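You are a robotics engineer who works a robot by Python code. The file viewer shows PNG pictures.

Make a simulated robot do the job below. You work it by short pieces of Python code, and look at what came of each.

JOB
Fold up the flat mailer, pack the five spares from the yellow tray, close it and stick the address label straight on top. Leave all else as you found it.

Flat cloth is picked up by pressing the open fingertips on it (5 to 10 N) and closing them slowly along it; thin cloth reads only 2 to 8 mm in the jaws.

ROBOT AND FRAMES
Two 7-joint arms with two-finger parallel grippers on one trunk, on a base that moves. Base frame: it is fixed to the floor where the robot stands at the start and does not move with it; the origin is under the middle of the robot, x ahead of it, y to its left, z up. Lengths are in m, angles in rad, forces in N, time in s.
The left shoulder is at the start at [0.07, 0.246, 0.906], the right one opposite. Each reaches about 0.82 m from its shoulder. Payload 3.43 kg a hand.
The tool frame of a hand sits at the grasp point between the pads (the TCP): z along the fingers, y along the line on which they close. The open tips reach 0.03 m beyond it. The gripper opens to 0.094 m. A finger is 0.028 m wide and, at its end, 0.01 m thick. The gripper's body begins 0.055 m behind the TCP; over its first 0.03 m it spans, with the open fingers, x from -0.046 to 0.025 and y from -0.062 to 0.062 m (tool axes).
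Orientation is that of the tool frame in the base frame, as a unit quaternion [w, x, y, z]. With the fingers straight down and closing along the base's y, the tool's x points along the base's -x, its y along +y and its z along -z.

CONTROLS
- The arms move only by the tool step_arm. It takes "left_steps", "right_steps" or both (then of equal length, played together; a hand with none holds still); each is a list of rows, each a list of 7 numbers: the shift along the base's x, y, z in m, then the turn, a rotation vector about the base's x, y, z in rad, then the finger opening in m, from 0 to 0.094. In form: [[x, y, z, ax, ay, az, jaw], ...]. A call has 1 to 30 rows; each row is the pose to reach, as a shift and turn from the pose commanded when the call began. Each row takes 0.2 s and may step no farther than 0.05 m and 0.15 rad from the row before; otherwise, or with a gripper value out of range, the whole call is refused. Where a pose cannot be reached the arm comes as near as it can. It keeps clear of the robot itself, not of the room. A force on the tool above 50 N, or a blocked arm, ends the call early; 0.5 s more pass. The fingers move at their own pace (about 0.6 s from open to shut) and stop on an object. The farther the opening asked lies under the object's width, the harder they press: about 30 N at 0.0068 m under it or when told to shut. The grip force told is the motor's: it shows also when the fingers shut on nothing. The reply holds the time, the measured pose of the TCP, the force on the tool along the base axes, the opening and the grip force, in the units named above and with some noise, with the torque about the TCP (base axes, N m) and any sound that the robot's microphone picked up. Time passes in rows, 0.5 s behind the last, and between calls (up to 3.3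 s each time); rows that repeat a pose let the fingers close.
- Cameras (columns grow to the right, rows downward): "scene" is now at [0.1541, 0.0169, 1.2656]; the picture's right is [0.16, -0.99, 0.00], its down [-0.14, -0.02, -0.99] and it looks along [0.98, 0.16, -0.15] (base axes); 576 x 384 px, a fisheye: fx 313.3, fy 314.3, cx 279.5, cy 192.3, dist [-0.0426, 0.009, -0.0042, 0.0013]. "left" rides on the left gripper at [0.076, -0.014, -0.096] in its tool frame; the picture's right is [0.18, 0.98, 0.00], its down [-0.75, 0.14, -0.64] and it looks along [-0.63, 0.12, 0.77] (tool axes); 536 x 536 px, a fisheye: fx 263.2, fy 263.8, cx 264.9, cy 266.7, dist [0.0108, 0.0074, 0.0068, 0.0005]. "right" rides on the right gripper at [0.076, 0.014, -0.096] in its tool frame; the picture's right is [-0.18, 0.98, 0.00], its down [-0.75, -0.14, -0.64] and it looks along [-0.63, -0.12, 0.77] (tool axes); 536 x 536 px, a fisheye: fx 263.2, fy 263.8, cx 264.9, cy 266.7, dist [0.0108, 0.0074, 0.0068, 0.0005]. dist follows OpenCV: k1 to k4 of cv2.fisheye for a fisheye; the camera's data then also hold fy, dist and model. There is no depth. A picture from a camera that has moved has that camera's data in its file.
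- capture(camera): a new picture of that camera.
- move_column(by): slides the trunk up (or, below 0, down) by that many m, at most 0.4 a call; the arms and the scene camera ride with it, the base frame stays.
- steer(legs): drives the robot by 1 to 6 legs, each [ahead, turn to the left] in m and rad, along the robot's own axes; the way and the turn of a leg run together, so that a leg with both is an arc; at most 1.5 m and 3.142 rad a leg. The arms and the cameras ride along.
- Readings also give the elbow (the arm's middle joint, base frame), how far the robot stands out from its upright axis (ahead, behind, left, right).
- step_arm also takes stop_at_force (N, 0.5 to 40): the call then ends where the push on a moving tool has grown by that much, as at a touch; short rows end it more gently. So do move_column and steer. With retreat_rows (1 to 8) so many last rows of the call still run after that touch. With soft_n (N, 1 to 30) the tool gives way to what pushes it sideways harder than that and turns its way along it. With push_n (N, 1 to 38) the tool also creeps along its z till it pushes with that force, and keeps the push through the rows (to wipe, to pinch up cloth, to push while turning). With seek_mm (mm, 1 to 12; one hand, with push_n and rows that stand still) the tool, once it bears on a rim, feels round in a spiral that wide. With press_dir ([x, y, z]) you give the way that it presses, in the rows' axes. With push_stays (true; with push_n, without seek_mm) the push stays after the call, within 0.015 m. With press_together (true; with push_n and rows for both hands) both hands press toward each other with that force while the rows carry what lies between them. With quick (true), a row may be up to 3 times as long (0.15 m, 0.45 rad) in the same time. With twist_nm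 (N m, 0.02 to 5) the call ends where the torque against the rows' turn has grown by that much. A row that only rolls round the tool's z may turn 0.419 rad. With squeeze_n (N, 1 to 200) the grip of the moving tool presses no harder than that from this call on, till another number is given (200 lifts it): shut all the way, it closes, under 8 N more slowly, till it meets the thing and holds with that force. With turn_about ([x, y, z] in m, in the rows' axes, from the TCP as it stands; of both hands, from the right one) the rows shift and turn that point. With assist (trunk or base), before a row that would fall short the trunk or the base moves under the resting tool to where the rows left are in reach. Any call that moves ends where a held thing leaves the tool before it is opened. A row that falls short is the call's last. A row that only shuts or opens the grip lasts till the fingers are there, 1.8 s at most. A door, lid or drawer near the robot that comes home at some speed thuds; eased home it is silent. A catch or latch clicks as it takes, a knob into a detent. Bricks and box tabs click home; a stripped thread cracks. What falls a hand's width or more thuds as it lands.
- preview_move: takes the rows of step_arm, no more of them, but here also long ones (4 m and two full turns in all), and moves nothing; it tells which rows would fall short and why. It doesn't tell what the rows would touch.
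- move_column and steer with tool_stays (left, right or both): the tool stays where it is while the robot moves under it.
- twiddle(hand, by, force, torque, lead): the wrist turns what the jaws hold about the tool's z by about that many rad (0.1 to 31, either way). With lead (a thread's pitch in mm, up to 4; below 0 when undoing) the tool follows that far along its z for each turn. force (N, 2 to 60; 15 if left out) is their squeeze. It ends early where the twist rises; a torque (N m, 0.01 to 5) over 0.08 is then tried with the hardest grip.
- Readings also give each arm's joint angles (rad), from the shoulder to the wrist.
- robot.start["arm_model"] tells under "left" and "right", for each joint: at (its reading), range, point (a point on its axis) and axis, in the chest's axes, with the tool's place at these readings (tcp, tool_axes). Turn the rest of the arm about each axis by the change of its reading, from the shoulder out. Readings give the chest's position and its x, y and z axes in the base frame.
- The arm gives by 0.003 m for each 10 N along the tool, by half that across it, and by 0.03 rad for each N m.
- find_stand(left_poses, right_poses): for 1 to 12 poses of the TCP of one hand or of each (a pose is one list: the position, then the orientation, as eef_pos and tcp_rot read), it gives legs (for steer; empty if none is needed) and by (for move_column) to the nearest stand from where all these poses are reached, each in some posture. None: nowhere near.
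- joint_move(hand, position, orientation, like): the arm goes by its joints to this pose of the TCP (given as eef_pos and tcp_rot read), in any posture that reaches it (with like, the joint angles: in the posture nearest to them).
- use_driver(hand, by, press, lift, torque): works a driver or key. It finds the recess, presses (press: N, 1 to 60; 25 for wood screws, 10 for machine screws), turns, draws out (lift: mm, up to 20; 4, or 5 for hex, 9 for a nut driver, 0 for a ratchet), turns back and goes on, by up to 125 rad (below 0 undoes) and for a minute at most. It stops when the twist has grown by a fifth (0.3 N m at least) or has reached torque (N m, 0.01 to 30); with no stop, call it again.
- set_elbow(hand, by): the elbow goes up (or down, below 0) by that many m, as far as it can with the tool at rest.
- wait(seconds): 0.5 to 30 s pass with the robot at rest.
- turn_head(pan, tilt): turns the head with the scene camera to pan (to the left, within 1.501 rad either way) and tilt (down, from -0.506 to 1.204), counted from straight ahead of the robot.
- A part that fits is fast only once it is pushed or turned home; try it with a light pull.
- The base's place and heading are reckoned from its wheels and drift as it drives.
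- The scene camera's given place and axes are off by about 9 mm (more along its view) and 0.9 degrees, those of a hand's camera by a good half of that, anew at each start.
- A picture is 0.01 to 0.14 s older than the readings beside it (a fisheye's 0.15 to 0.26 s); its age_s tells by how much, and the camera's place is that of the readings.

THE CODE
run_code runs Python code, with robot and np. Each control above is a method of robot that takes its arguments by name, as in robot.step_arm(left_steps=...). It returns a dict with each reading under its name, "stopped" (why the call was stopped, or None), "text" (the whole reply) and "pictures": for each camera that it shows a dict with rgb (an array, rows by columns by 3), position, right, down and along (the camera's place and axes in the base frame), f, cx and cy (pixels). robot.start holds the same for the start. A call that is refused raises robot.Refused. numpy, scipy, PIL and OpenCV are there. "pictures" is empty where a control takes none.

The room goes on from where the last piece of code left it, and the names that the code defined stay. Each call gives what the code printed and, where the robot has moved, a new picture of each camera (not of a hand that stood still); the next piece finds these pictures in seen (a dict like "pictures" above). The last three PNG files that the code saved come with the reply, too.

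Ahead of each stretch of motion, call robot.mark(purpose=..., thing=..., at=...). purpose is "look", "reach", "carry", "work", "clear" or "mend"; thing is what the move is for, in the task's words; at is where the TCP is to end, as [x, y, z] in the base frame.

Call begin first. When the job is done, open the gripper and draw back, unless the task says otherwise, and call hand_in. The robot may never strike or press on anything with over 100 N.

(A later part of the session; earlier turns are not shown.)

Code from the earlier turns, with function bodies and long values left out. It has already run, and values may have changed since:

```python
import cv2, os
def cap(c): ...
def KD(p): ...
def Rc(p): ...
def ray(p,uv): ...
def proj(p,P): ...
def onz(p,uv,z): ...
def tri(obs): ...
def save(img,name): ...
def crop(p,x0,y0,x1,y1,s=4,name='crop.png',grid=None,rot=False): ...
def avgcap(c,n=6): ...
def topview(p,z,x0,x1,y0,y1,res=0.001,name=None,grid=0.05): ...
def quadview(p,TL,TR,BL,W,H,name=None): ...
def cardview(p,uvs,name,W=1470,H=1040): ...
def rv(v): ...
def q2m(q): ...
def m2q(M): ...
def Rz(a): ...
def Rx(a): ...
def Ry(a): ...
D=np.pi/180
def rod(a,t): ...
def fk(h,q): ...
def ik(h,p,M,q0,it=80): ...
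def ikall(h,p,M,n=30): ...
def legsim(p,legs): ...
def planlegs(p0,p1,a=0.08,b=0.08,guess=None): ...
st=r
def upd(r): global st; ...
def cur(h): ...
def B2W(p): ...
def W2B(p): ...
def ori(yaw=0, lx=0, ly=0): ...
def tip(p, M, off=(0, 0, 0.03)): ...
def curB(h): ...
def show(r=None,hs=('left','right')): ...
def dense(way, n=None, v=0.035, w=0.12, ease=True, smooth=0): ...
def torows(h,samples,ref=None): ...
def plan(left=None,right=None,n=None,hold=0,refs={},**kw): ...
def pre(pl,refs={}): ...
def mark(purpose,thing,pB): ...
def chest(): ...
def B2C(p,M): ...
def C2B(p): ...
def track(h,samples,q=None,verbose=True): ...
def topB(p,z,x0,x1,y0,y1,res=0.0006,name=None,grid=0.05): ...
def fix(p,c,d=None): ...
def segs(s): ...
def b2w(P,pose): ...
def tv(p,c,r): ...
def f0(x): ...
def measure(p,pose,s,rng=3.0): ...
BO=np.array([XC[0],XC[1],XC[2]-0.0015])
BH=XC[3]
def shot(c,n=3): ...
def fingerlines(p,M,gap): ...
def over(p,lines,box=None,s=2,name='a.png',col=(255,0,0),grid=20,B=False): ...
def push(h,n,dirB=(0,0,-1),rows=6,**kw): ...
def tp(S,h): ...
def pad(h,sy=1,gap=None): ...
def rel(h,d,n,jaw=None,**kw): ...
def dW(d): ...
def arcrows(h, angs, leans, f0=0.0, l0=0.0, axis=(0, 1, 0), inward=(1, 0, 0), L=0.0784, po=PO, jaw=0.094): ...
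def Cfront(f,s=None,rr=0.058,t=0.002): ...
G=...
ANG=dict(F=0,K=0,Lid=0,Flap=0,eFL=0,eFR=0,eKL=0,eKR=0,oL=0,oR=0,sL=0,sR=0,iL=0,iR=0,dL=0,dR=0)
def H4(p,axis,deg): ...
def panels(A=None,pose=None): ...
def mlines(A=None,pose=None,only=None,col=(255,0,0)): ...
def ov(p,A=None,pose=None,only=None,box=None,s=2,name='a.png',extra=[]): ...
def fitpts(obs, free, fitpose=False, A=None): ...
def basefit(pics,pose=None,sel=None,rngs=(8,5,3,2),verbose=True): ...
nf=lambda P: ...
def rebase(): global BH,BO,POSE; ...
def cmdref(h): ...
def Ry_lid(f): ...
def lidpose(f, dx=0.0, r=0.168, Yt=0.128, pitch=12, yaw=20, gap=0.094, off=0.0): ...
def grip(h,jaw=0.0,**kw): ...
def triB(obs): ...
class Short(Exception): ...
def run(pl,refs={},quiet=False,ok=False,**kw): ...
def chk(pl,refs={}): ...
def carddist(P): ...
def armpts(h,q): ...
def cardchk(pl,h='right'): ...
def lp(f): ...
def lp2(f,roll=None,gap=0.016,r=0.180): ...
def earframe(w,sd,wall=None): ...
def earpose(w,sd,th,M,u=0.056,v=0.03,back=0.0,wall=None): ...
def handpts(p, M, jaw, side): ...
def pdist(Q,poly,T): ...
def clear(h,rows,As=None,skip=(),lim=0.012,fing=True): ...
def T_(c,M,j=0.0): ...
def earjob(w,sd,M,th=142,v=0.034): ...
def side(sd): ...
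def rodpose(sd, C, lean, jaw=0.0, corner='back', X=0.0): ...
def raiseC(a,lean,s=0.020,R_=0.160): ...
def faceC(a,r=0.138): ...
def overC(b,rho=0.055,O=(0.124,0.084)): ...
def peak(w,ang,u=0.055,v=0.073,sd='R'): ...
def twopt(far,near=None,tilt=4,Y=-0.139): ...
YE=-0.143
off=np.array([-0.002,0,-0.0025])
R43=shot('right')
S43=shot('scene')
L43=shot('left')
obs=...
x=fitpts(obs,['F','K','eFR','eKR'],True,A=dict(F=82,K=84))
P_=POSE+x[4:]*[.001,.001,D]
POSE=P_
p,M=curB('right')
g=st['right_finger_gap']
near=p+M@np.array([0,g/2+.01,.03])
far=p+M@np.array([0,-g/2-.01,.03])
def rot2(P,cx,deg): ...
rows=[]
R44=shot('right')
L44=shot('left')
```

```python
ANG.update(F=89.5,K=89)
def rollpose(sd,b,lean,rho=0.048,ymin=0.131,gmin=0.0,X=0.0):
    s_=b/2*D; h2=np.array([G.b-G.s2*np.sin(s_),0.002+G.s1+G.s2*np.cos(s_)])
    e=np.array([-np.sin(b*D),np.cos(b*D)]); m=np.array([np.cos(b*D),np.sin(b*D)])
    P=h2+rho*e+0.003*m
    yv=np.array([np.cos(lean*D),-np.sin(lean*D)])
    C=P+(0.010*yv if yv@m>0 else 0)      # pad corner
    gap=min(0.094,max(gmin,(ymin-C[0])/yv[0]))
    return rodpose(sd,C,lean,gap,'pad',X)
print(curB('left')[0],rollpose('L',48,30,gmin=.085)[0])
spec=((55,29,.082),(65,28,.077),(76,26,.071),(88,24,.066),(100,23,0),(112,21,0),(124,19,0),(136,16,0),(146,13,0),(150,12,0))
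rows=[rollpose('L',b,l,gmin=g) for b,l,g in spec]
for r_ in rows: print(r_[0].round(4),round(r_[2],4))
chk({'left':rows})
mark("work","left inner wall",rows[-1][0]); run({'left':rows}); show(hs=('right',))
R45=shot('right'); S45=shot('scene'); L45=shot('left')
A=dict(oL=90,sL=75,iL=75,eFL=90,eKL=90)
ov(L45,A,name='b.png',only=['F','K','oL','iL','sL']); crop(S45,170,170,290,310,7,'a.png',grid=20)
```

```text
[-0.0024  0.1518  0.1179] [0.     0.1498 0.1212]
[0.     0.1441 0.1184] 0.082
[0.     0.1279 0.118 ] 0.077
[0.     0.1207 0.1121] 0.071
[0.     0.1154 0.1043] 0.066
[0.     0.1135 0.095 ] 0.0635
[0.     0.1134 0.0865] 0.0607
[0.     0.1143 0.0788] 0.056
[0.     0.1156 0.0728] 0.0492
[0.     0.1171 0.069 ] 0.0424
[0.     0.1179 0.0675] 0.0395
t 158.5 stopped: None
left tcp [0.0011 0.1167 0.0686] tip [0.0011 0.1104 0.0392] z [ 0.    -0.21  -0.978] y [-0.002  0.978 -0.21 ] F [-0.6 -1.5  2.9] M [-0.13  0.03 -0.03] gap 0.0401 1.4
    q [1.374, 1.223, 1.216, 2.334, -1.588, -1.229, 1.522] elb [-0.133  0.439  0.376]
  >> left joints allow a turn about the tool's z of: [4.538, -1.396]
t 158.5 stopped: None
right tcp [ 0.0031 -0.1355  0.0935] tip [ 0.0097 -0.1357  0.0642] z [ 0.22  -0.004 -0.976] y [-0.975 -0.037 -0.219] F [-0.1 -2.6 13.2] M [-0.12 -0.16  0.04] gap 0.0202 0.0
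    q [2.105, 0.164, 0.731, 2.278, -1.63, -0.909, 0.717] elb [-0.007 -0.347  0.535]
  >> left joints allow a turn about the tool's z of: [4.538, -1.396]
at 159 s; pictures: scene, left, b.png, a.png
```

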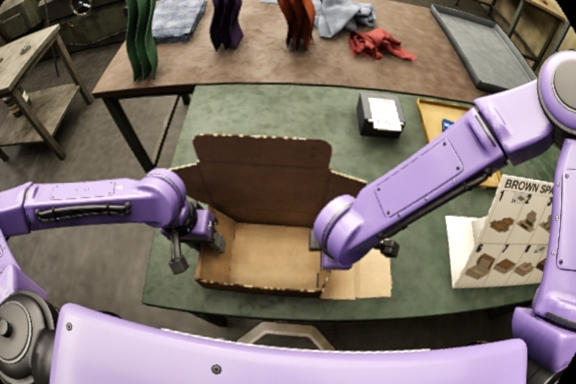

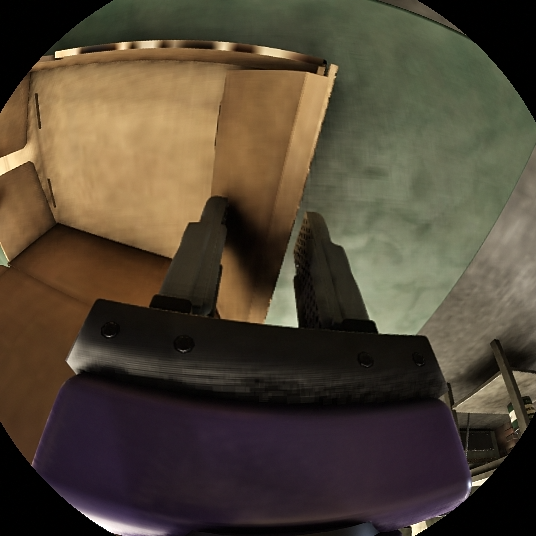

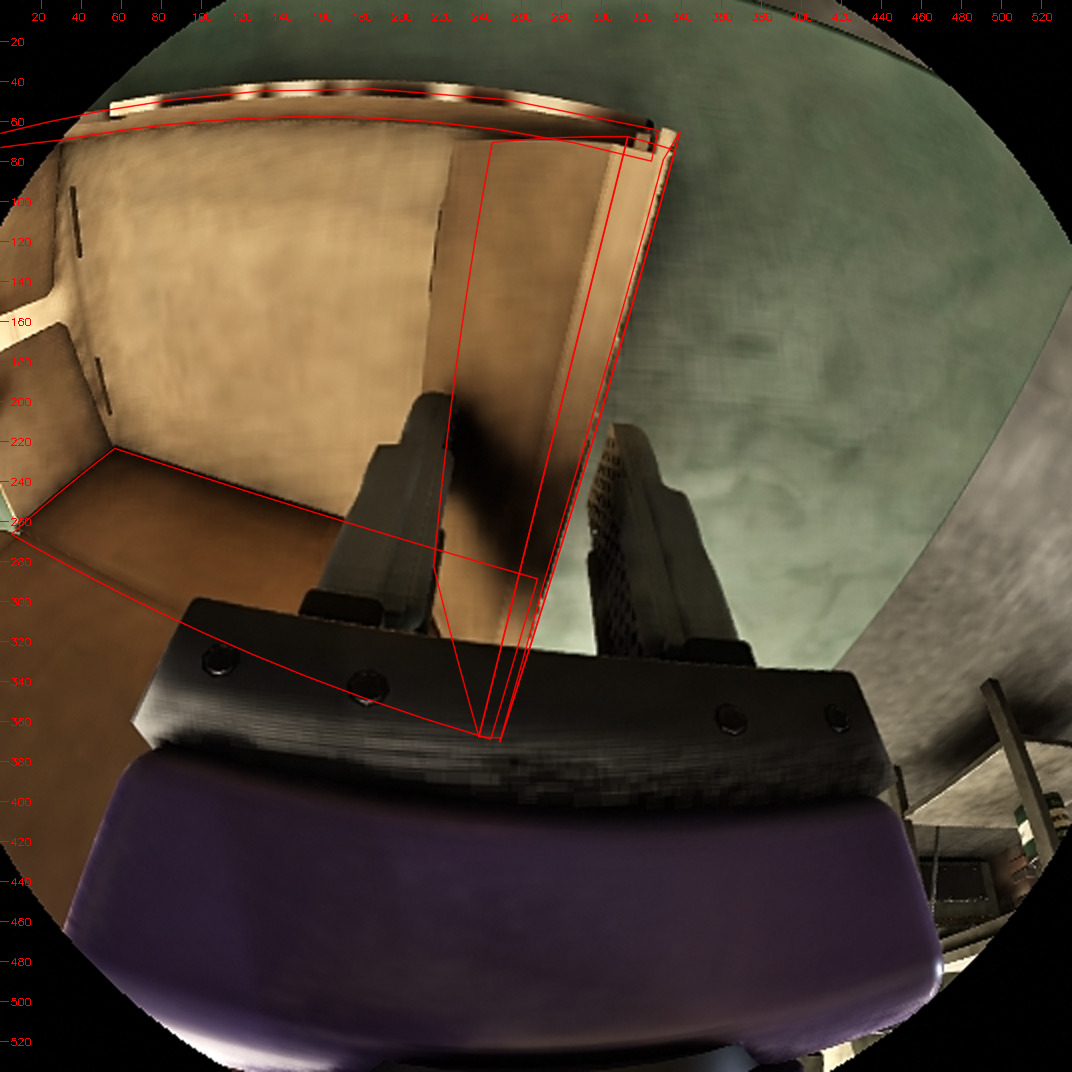

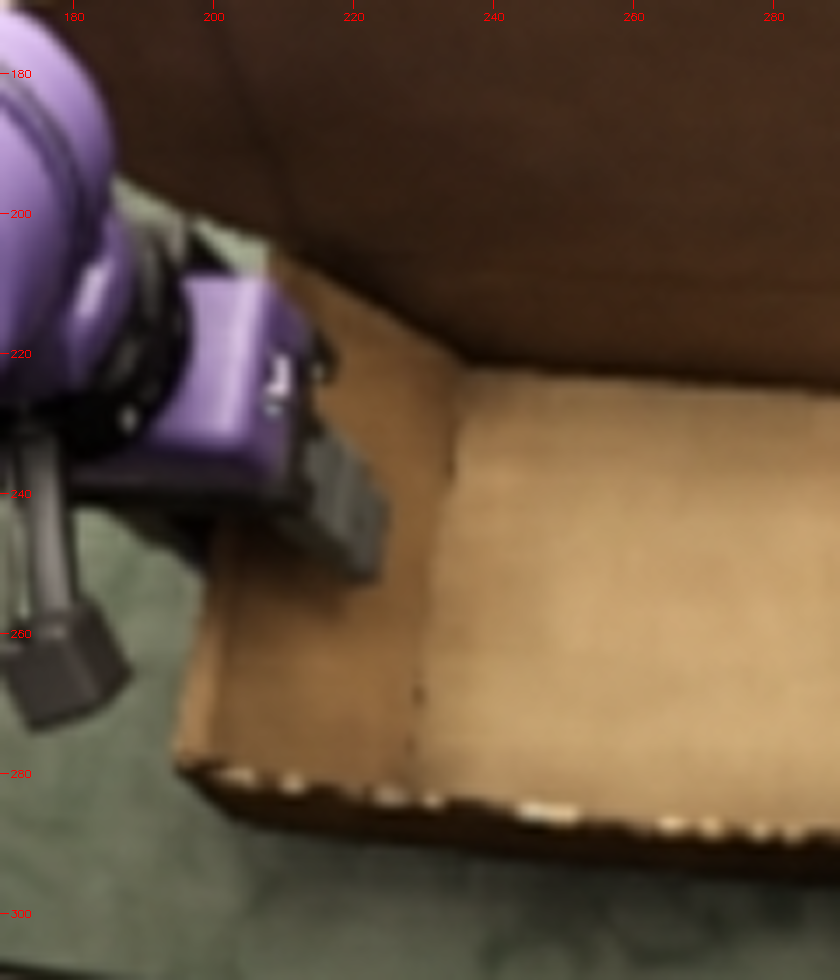

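```python
rows=[(*tip([0,y,z],ori(0,0,l)),g) for y,z,l,g in ((0.112,0.036,9,.033),(0.115,0.033,6,.026),(0.118,0.031,3,.020),(0.120,0.030,1,.015),(0.121,0.030,0,.011),(0.121,0.030,0,.006),(0.121,0.030,0,.0),(0.121,0.030,0,.0))]
mark("work","left inner wall, tabs into their slots",rows[-1][0]); run({'left':rows}); show(hs=('right',)); print(st['text'])
R46=shot('right'); S46=shot('scene'); L46=shot('left')
crop(L46,150,30,400,340,4,'b.png',grid=20); crop(S46,170,170,290,310,7,'a.png',grid=20)
```

```text
t 160.3 stopped: None
left tcp [0.0004 0.115  0.0653] tip [0.0005 0.1138 0.0353] z [ 0.004 -0.04  -0.999] y [-0.002  0.999 -0.04 ] F [ 1.6 -9.2 13.4] M [-1.44 -0.01  0.06] gap 0.0227 30.4
    q [1.37, 1.107, 1.218, 2.32, -1.595, -1.438, 1.73] elb [-0.101  0.423  0.373]
  >> left joints allow a turn about the tool's z of: [4.712, -1.222]
t 160.3 stopped: None
right tcp [ 0.001  -0.1354  0.0941] tip [ 0.0076 -0.1356  0.0648] z [ 0.221 -0.006 -0.975] y [-0.975 -0.035 -0.221] F [ 2.5 -0.9 13.9] M [-0.12 -0.16  0.06] gap 0.02 0.0
    q [2.098, 0.159, 0.728, 2.274, -1.637, -0.913, 0.723] elb [-0.007 -0.347  0.538]
  >> left joints allow a turn about the tool's z of: [4.712, -1.222]
clock: 160.3
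left_eef_pos: [0.6891, 0.4169, 0.8659]
left_tcp_rot: [0.0, 0.095, 0.995, -0.02]
left_contact_force: [-0.2, -9.3, 13.4]
left_mean force: [-0.99, -9.15, 12.86]
left_moment: [-1.41, 0.27, 0.06]
left_finger_gap: 0.0227
left_gripper_force: 30.4
left_joint angles: [1.37, 1.107, 1.218, 2.32, -1.595, -1.438, 1.73]
left_elbow: [0.6482, 0.7387, 1.1738]
right_eef_pos: [0.6417, 0.171, 0.8947]
right_tcp_rot: [0.067, -0.645, 0.756, -0.089]
right_contact_force: [2.3, -1.4, 13.9]
right_mean force: [0.68, -1.36, 13.64]
right_still pressing with: 14
right_moment: [-0.15, -0.13, 0.06]
right_finger_gap: 0.02
right_gripper_force: 0.0
right_joint angles: [2.098, 0.159, 0.728, 2.274, -1.637, -0.913, 0.723]
right_elbow: [0.5937, -0.0348, 1.3389]
left joints allow a turn about the tool's z of: [4.712, -1.222]
trunk travel left (down, up): [-0.79, 0.05]
robot x, y, heading: [0.3291, 0.3035, -0.213]
stands out: [0.395, 0.272, 0.559, 0.351]
chest position: [0.327, 0.3007, 1.2126]
chest axes: [[0.9778, -0.2097, 0.0015], [0.2097, 0.9778, 0.0017], [-0.0018, -0.0014, 1.0]]
head pan, tilt: [0.098, 1.049]
at 160 s; pictures: scene, left, b.png, a.png
```

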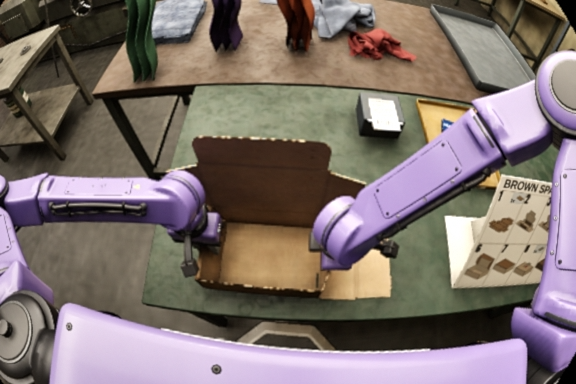

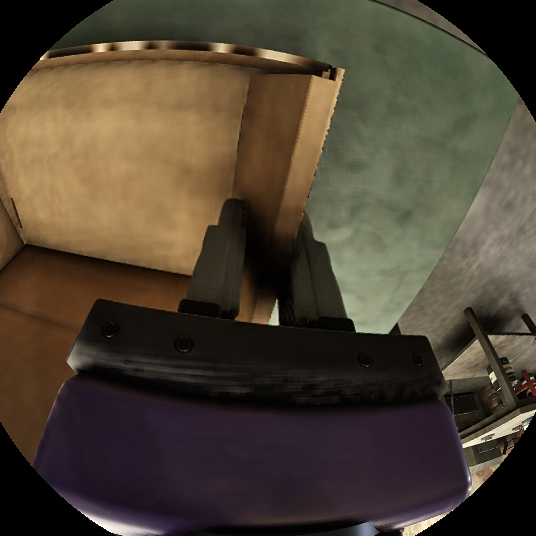

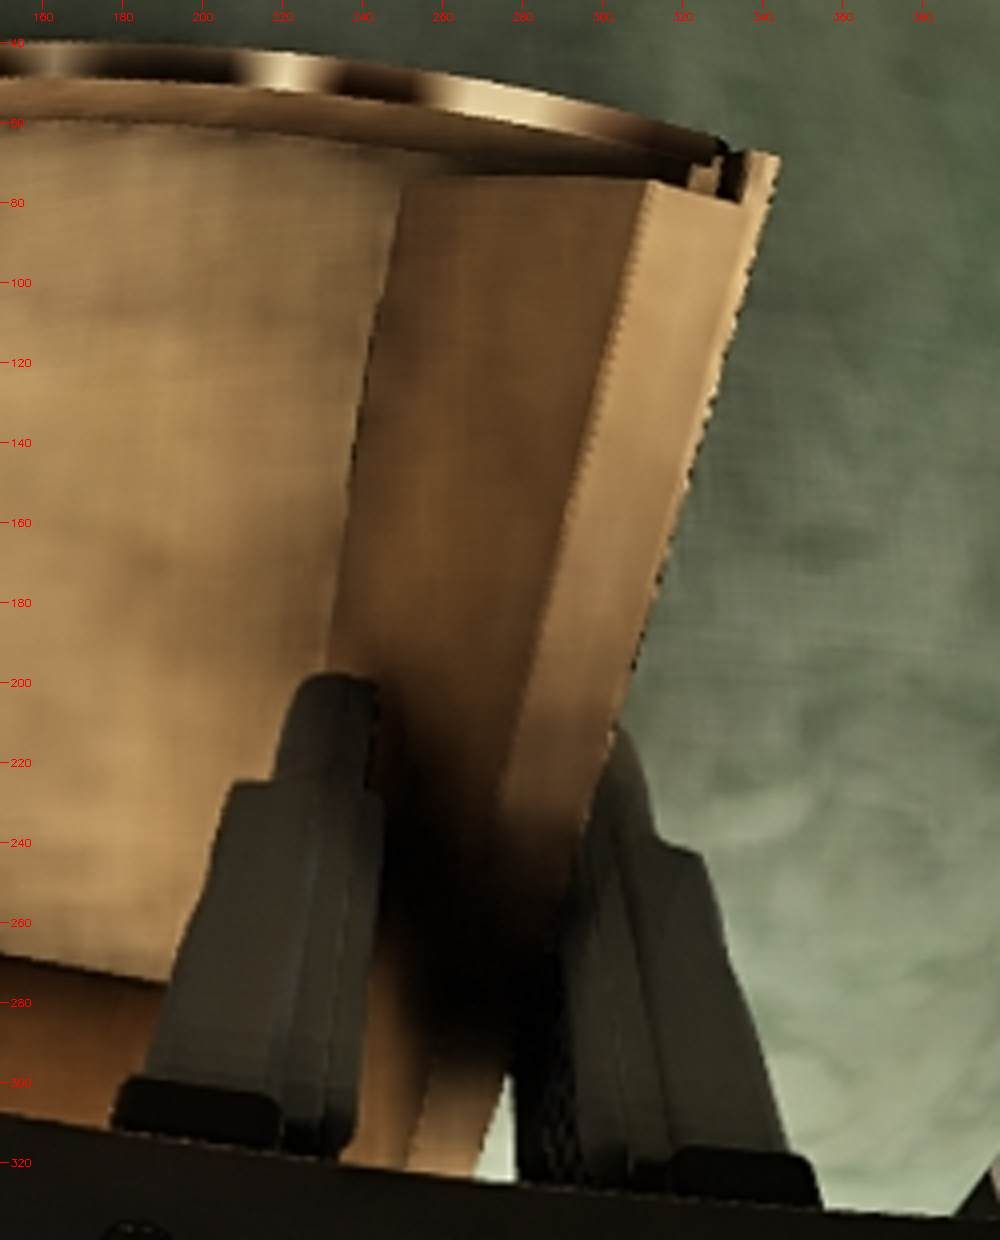

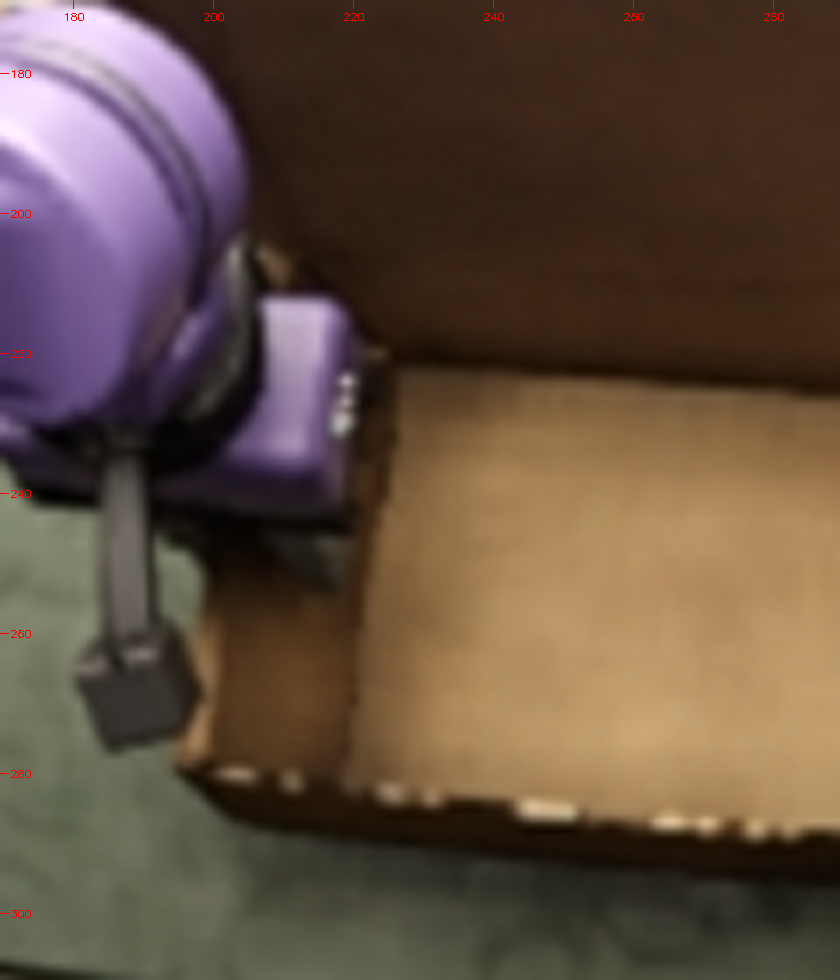

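```python
save(np.hstack([crop(L45,220,45,350,125,7,None,grid=10),crop(L46,230,45,360,125,7,None,grid=10)]),'a.png')
# front-end corners lie in planes of known X: intersect rays with them
def onX(p,uv,X):
    o=W2B(p['position']); d=Rz(-BH)@ray(p,uv)[0]; return (o+d*(X-o[0])/d[0]).round(4)
print(W2B(L46['position']))
crop(R46,150,150,400,350,5,'b.png',grid=20)
crop(L46,180,90,340,330,5,'c.png',grid=20)
```

```text
[-0.0724  0.1063  0.1602]
at 160 s; pictures: a.png, b.png, c.png
```

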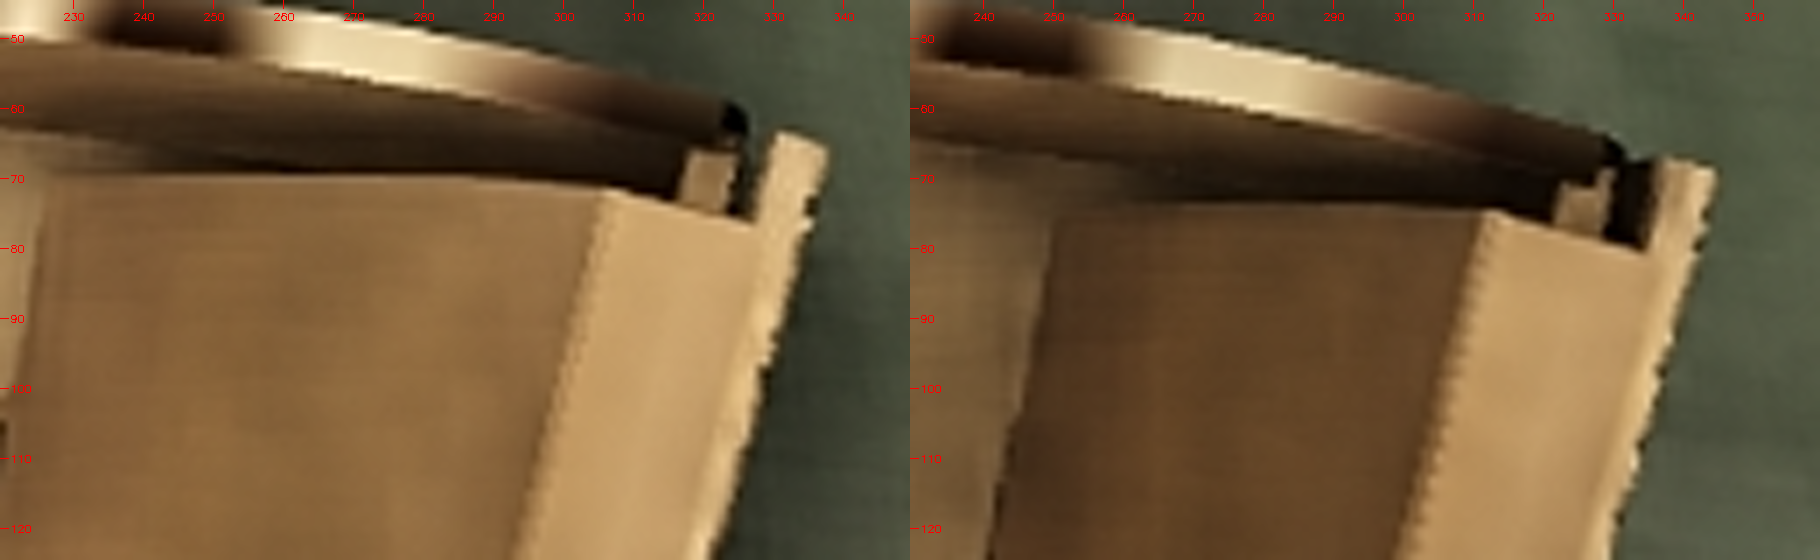

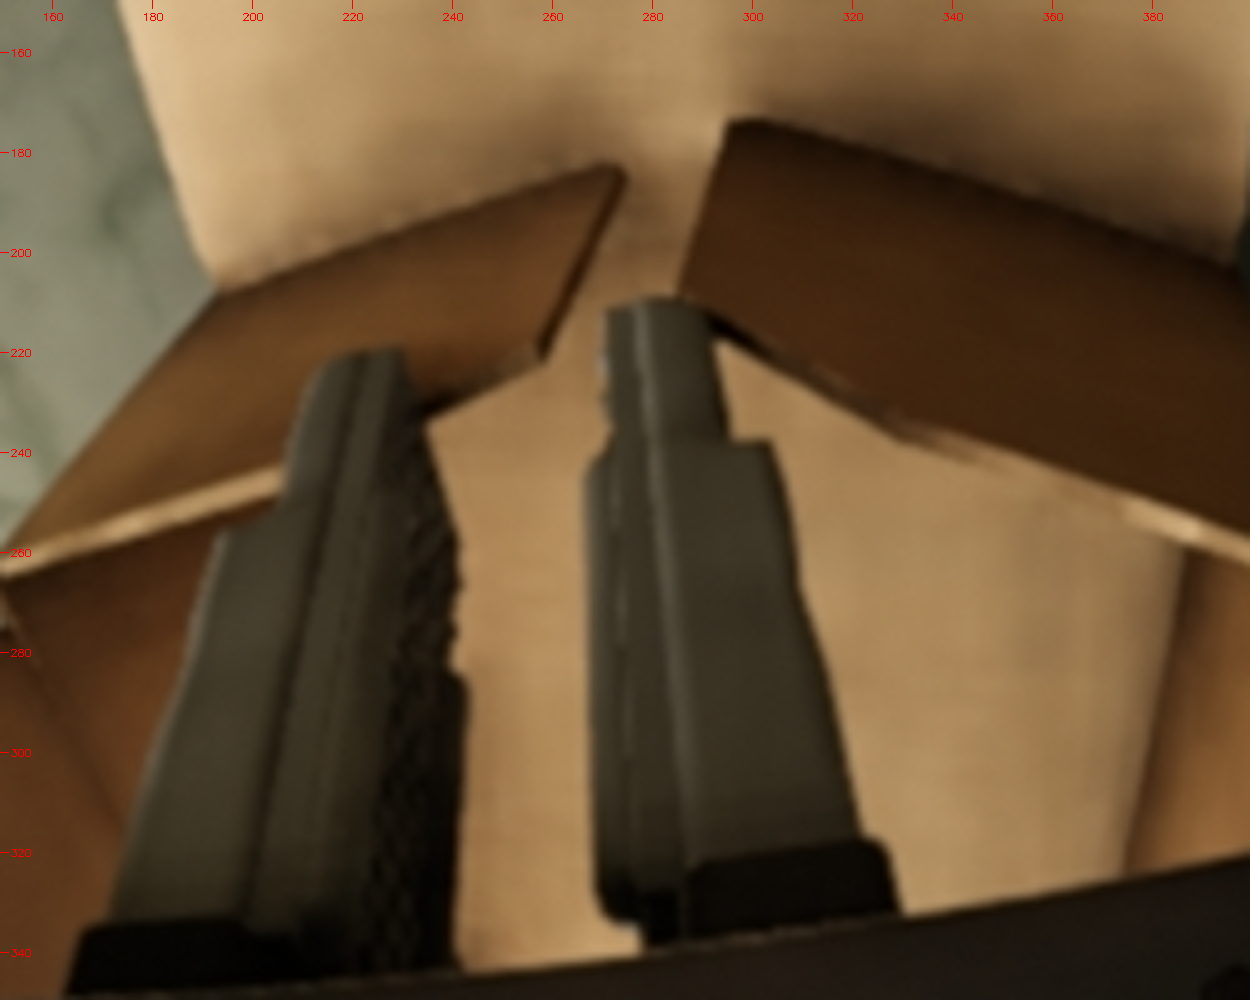

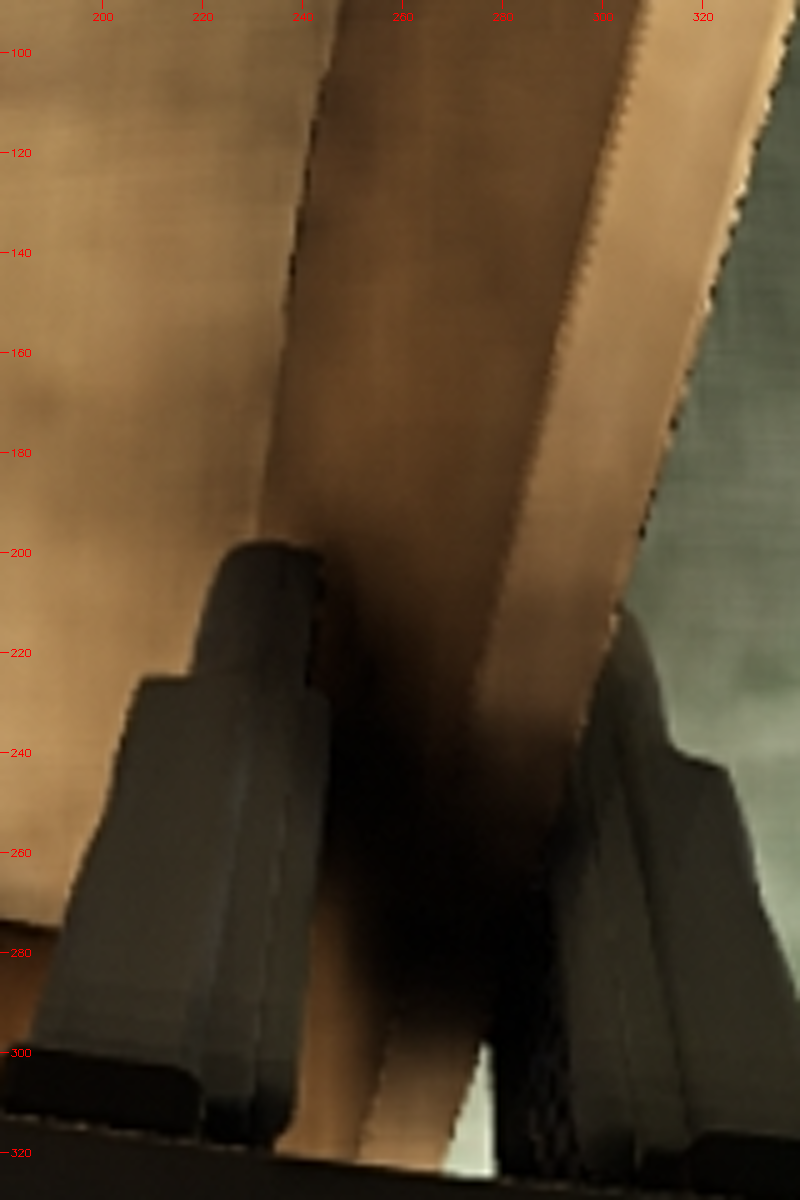

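```python
def onZ(p,uv,z): return W2B(onz(p,uv,BO[2]+z)[0]).round(4)
for z in (0.002,0.006,0.010): print(z,onZ(L46,(250,75),z),onZ(L46,(231.5,195),z),onZ(S46,(219.3,281),z),onZ(S46,(226,223),z))
print('strip',[onZ(L46,uv,0.082) for uv in ((312,74.5),(335,80),(337,67.5),(344.5,69),(329,64),(322,71),(328,72))])
print('L45',[onZ(L45,uv,0.082) for uv in ((305,71.5),(327,76.5),(331,63.5),(337.5,65.5),(325,60))])
print(triB([(L46,(250,75)),(S46,(219,283))]))
```

```text
0.002 [-0.0744  0.0915  0.002 ] [0.0022 0.0922 0.002 ] [-0.0636  0.0912  0.002 ] [0.0768 0.0963 0.002 ]
0.006 [-0.0744  0.0919  0.006 ] [0.0004 0.0925 0.006 ] [-0.0644  0.0902  0.006 ] [0.0751 0.0954 0.006 ]
0.01 [-0.0743  0.0923  0.01  ] [-0.0015  0.0929  0.01  ] [-0.0653  0.0893  0.01  ] [0.0734 0.0945 0.01  ]
strip [array([-0.0771,  0.1154,  0.082 ]), array([-0.0774,  0.1219,  0.082 ]), array([-0.081 ,  0.1215,  0.082 ]), array([-0.0812,  0.1236,  0.082 ]), array([-0.0813,  0.1192,  0.082 ]), array([-0.0788,  0.1178,  0.082 ]), array([-0.079 ,  0.1194,  0.082 ])]
L45 [array([-0.0784,  0.1169,  0.082 ]), array([-0.0785,  0.1232,  0.082 ]), array([-0.0826,  0.1234,  0.082 ]), array([-0.0826,  0.1253,  0.082 ]), array([-0.0832,  0.1215,  0.082 ])]
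(array([-0.0721,  0.0908,  0.0104]), [[-3.6, 3.5], [-0.8, 0.9]])
at 160 s; pictures: none, as the robot has not moved
```

```python
rf={'left':tip([0,0.121,0.030],ori(0,0,0))}
rows=[(*tip([0,y,z],ori(0,0,l)),0.0) for y,z,l in ((0.120,0.033,3),(0.119,0.0355,6),(0.119,0.037,9),(0.119,0.037,10),(0.119,0.037,10))]
mark("work","left inner wall, tabs into their slots",rows[-1][0]); run({'left':rows},refs=rf); show(hs=('right',))
S47=shot('scene'); L47=shot('left')
crop(L47,150,30,400,340,4,'b.png',grid=20); crop(S47,170,170,290,310,7,'a.png',grid=20)
```

```text
t 161.6 stopped: None
left tcp [0.0007 0.123  0.066 ] tip [0.0007 0.1187 0.0363] z [-0.    -0.144 -0.99 ] y [ 0.002  0.99  -0.144] F [ 1.3 -4.7  2.2] M [ 0.69 -0.15 -0.01] gap 0.0168 27.0
    q [1.358, 1.21, 1.225, 2.33, -1.602, -1.3, 1.569] elb [-0.13   0.434  0.376]
  >> left joints allow a turn about the tool's z of: [4.538, -1.396]
t 161.6 stopped: None
right tcp [ 0.0012 -0.1351  0.0939] tip [ 0.0078 -0.1352  0.0646] z [ 0.22  -0.005 -0.976] y [-0.975 -0.035 -0.22 ] F [-0.1 -1.9 14.5] M [-0.1  -0.14  0.02] gap 0.0202 0.1
    q [2.096, 0.157, 0.728, 2.272, -1.637, -0.911, 0.723] elb [-0.003 -0.344  0.536]
  >> left joints allow a turn about the tool's z of: [4.538, -1.396]
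at 162 s; pictures: scene, left, b.png, a.png
```

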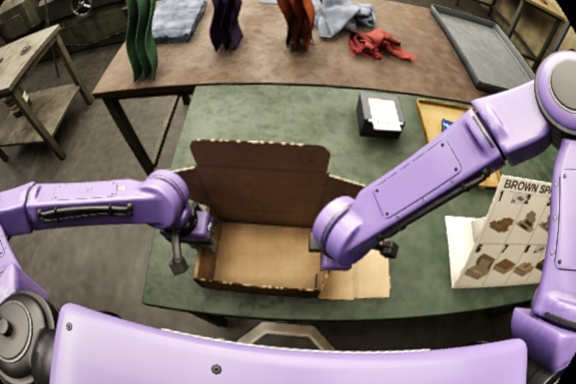

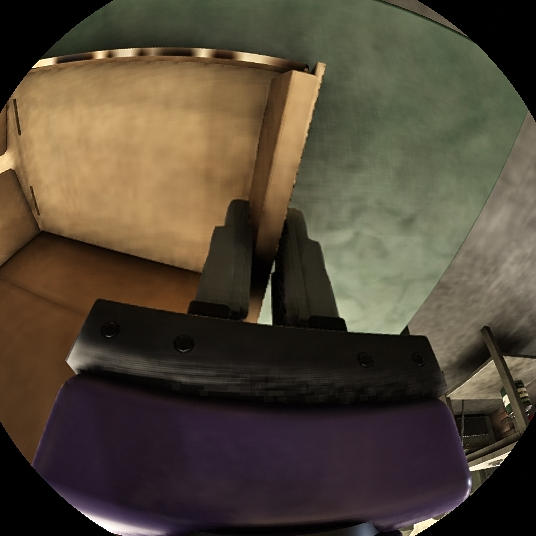

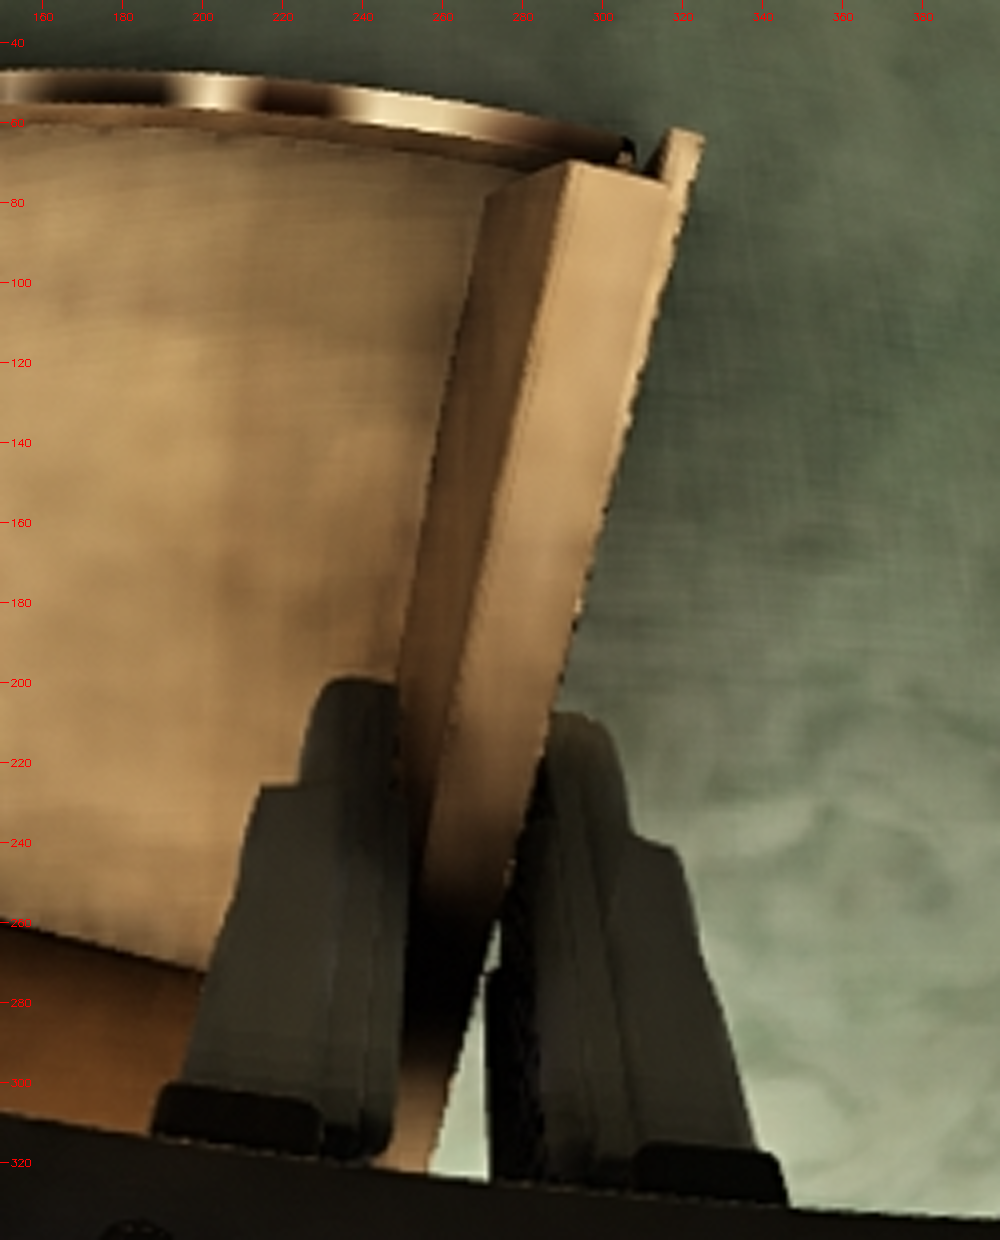

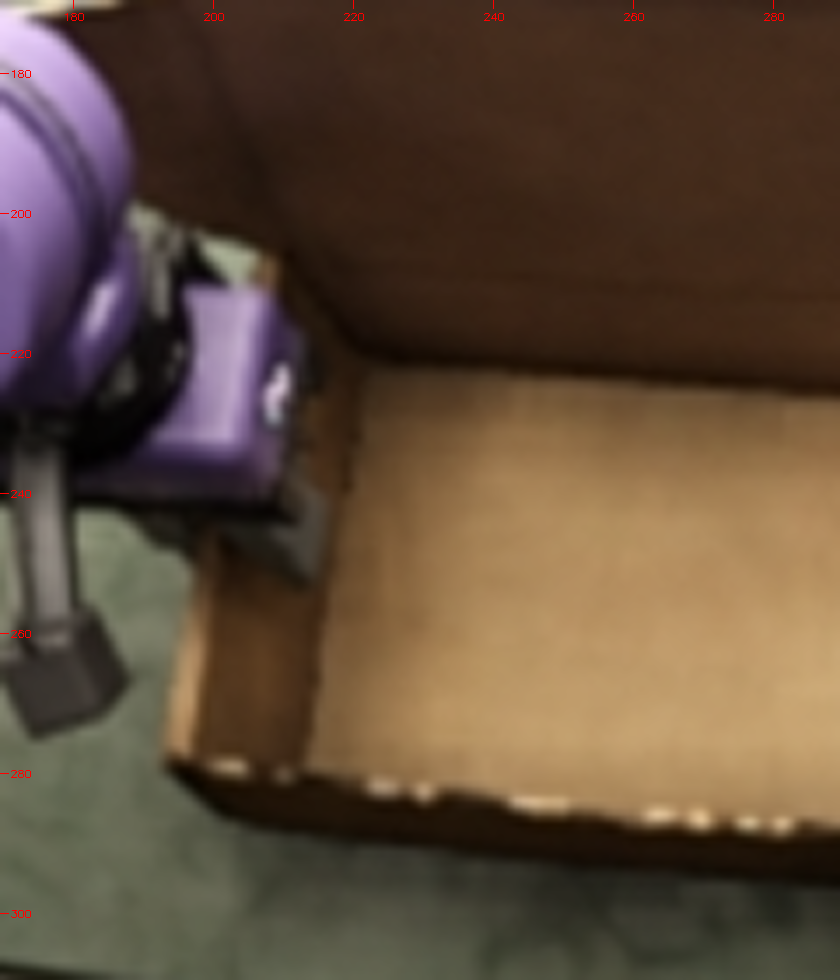

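```python
show()
S=shot('scene');L=shot('left');R=shot('right')
crop(S,0,0,576,384,2,'a.png',grid=40);crop(L,0,0,536,536,2,'b.png',grid=40);crop(R,0,0,536,536,2,'c.png',grid=40)
```

```text
t 161.6 stopped: None
left tcp [0.0007 0.123  0.066 ] tip [0.0007 0.1187 0.0363] z [-0.    -0.144 -0.99 ] y [ 0.002  0.99  -0.144] F [ 1.3 -4.7  2.2] M [ 0.69 -0.15 -0.01] gap 0.0168 27.0
    q [1.358, 1.21, 1.225, 2.33, -1.602, -1.3, 1.569] elb [-0.13   0.434  0.376]
right tcp [ 0.0012 -0.1351  0.0939] tip [ 0.0078 -0.1352  0.0646] z [ 0.22  -0.005 -0.976] y [-0.975 -0.035 -0.22 ] F [-0.1 -1.9 14.5] M [-0.1  -0.14  0.02] gap 0.0202 0.1
    q [2.096, 0.157, 0.728, 2.272, -1.637, -0.911, 0.723] elb [-0.003 -0.344  0.536]
  >> left joints allow a turn about the tool's z of: [4.538, -1.396]
at 162 s; pictures: a.png, b.png, c.png
```

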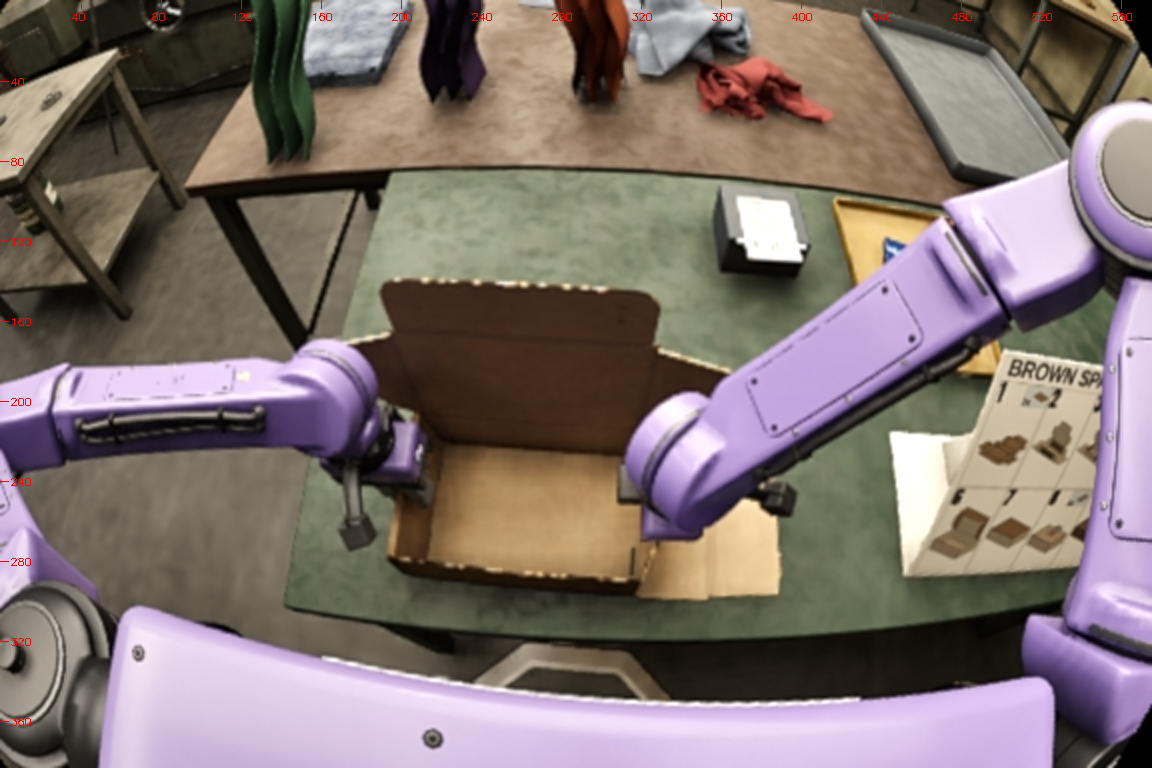

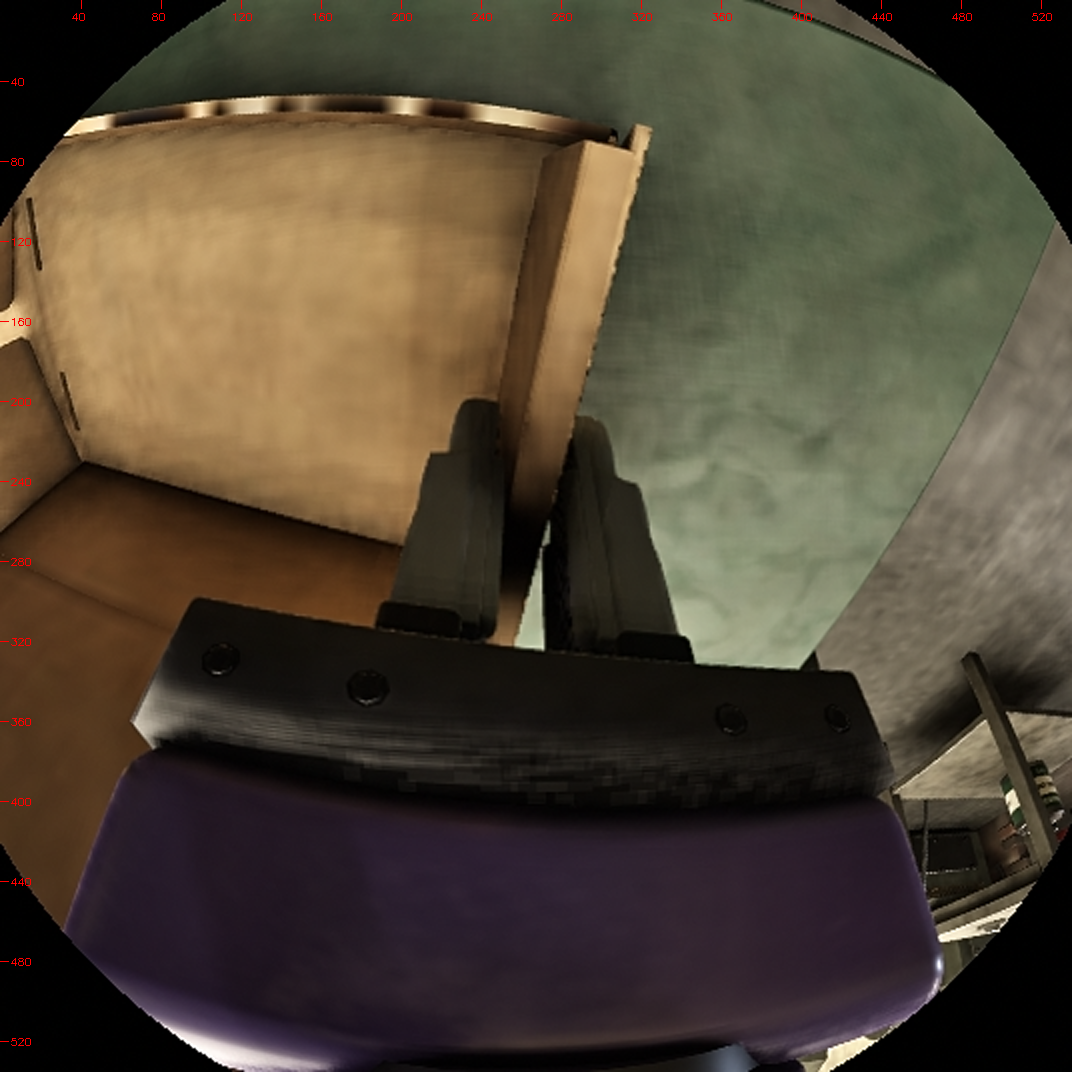

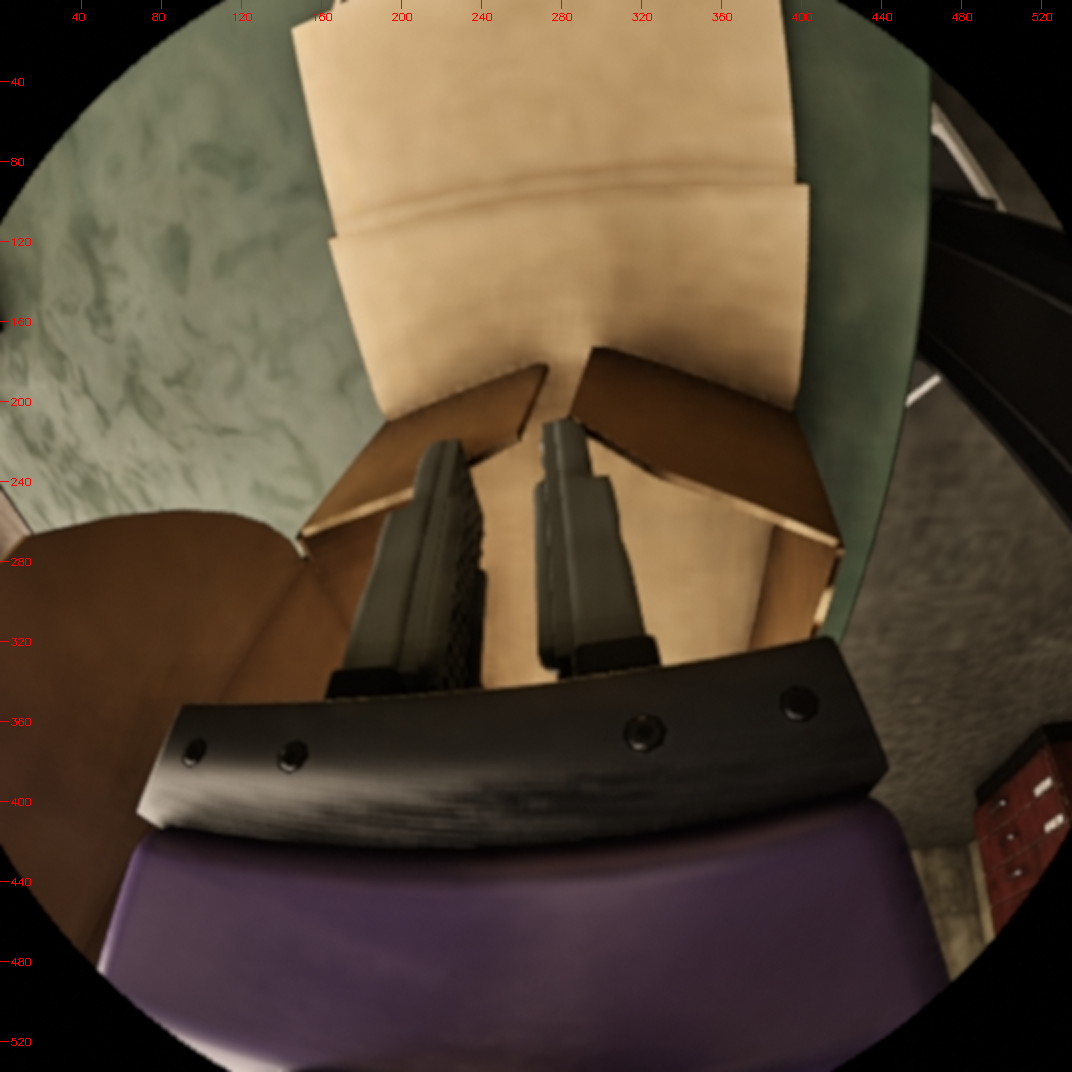

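```python
PR=R; PL=L; PS=S
from scipy.spatial.transform import Rotation as R
crop(PL,220,40,350,240,5,'a.png',grid=10)
crop(PS,180,200,260,300,10,'b.png',grid=10)
crop(PR,350,240,450,340,8,'c.png',grid=10)
print(W2B(PL['position']),W2B(PS['position']),W2B(PR['position']))
print({k:v for k,v in vars(G).items() if not k.startswith('_')})
```

```text
[-0.0722  0.1256  0.162 ] [-0.2068 -0.0592  0.6682] [-0.0329 -0.2111  0.1816]
{'a': 0.0816, 'b': 0.1259, 'H': 0.0784, 'be': 0.1228, 'ye': 0.2013, 's1': 0.0785, 's2': 0.0072, 's3': 0.0755, 'xi': 0.0783, 'yl': 0.1147, 'Ll': 0.16, 'Lf': 0.072, 'yd': 0.184, 'yf': 0.111, 'z0': 0.002}
at 162 s; pictures: a.png, b.png, c.png
```

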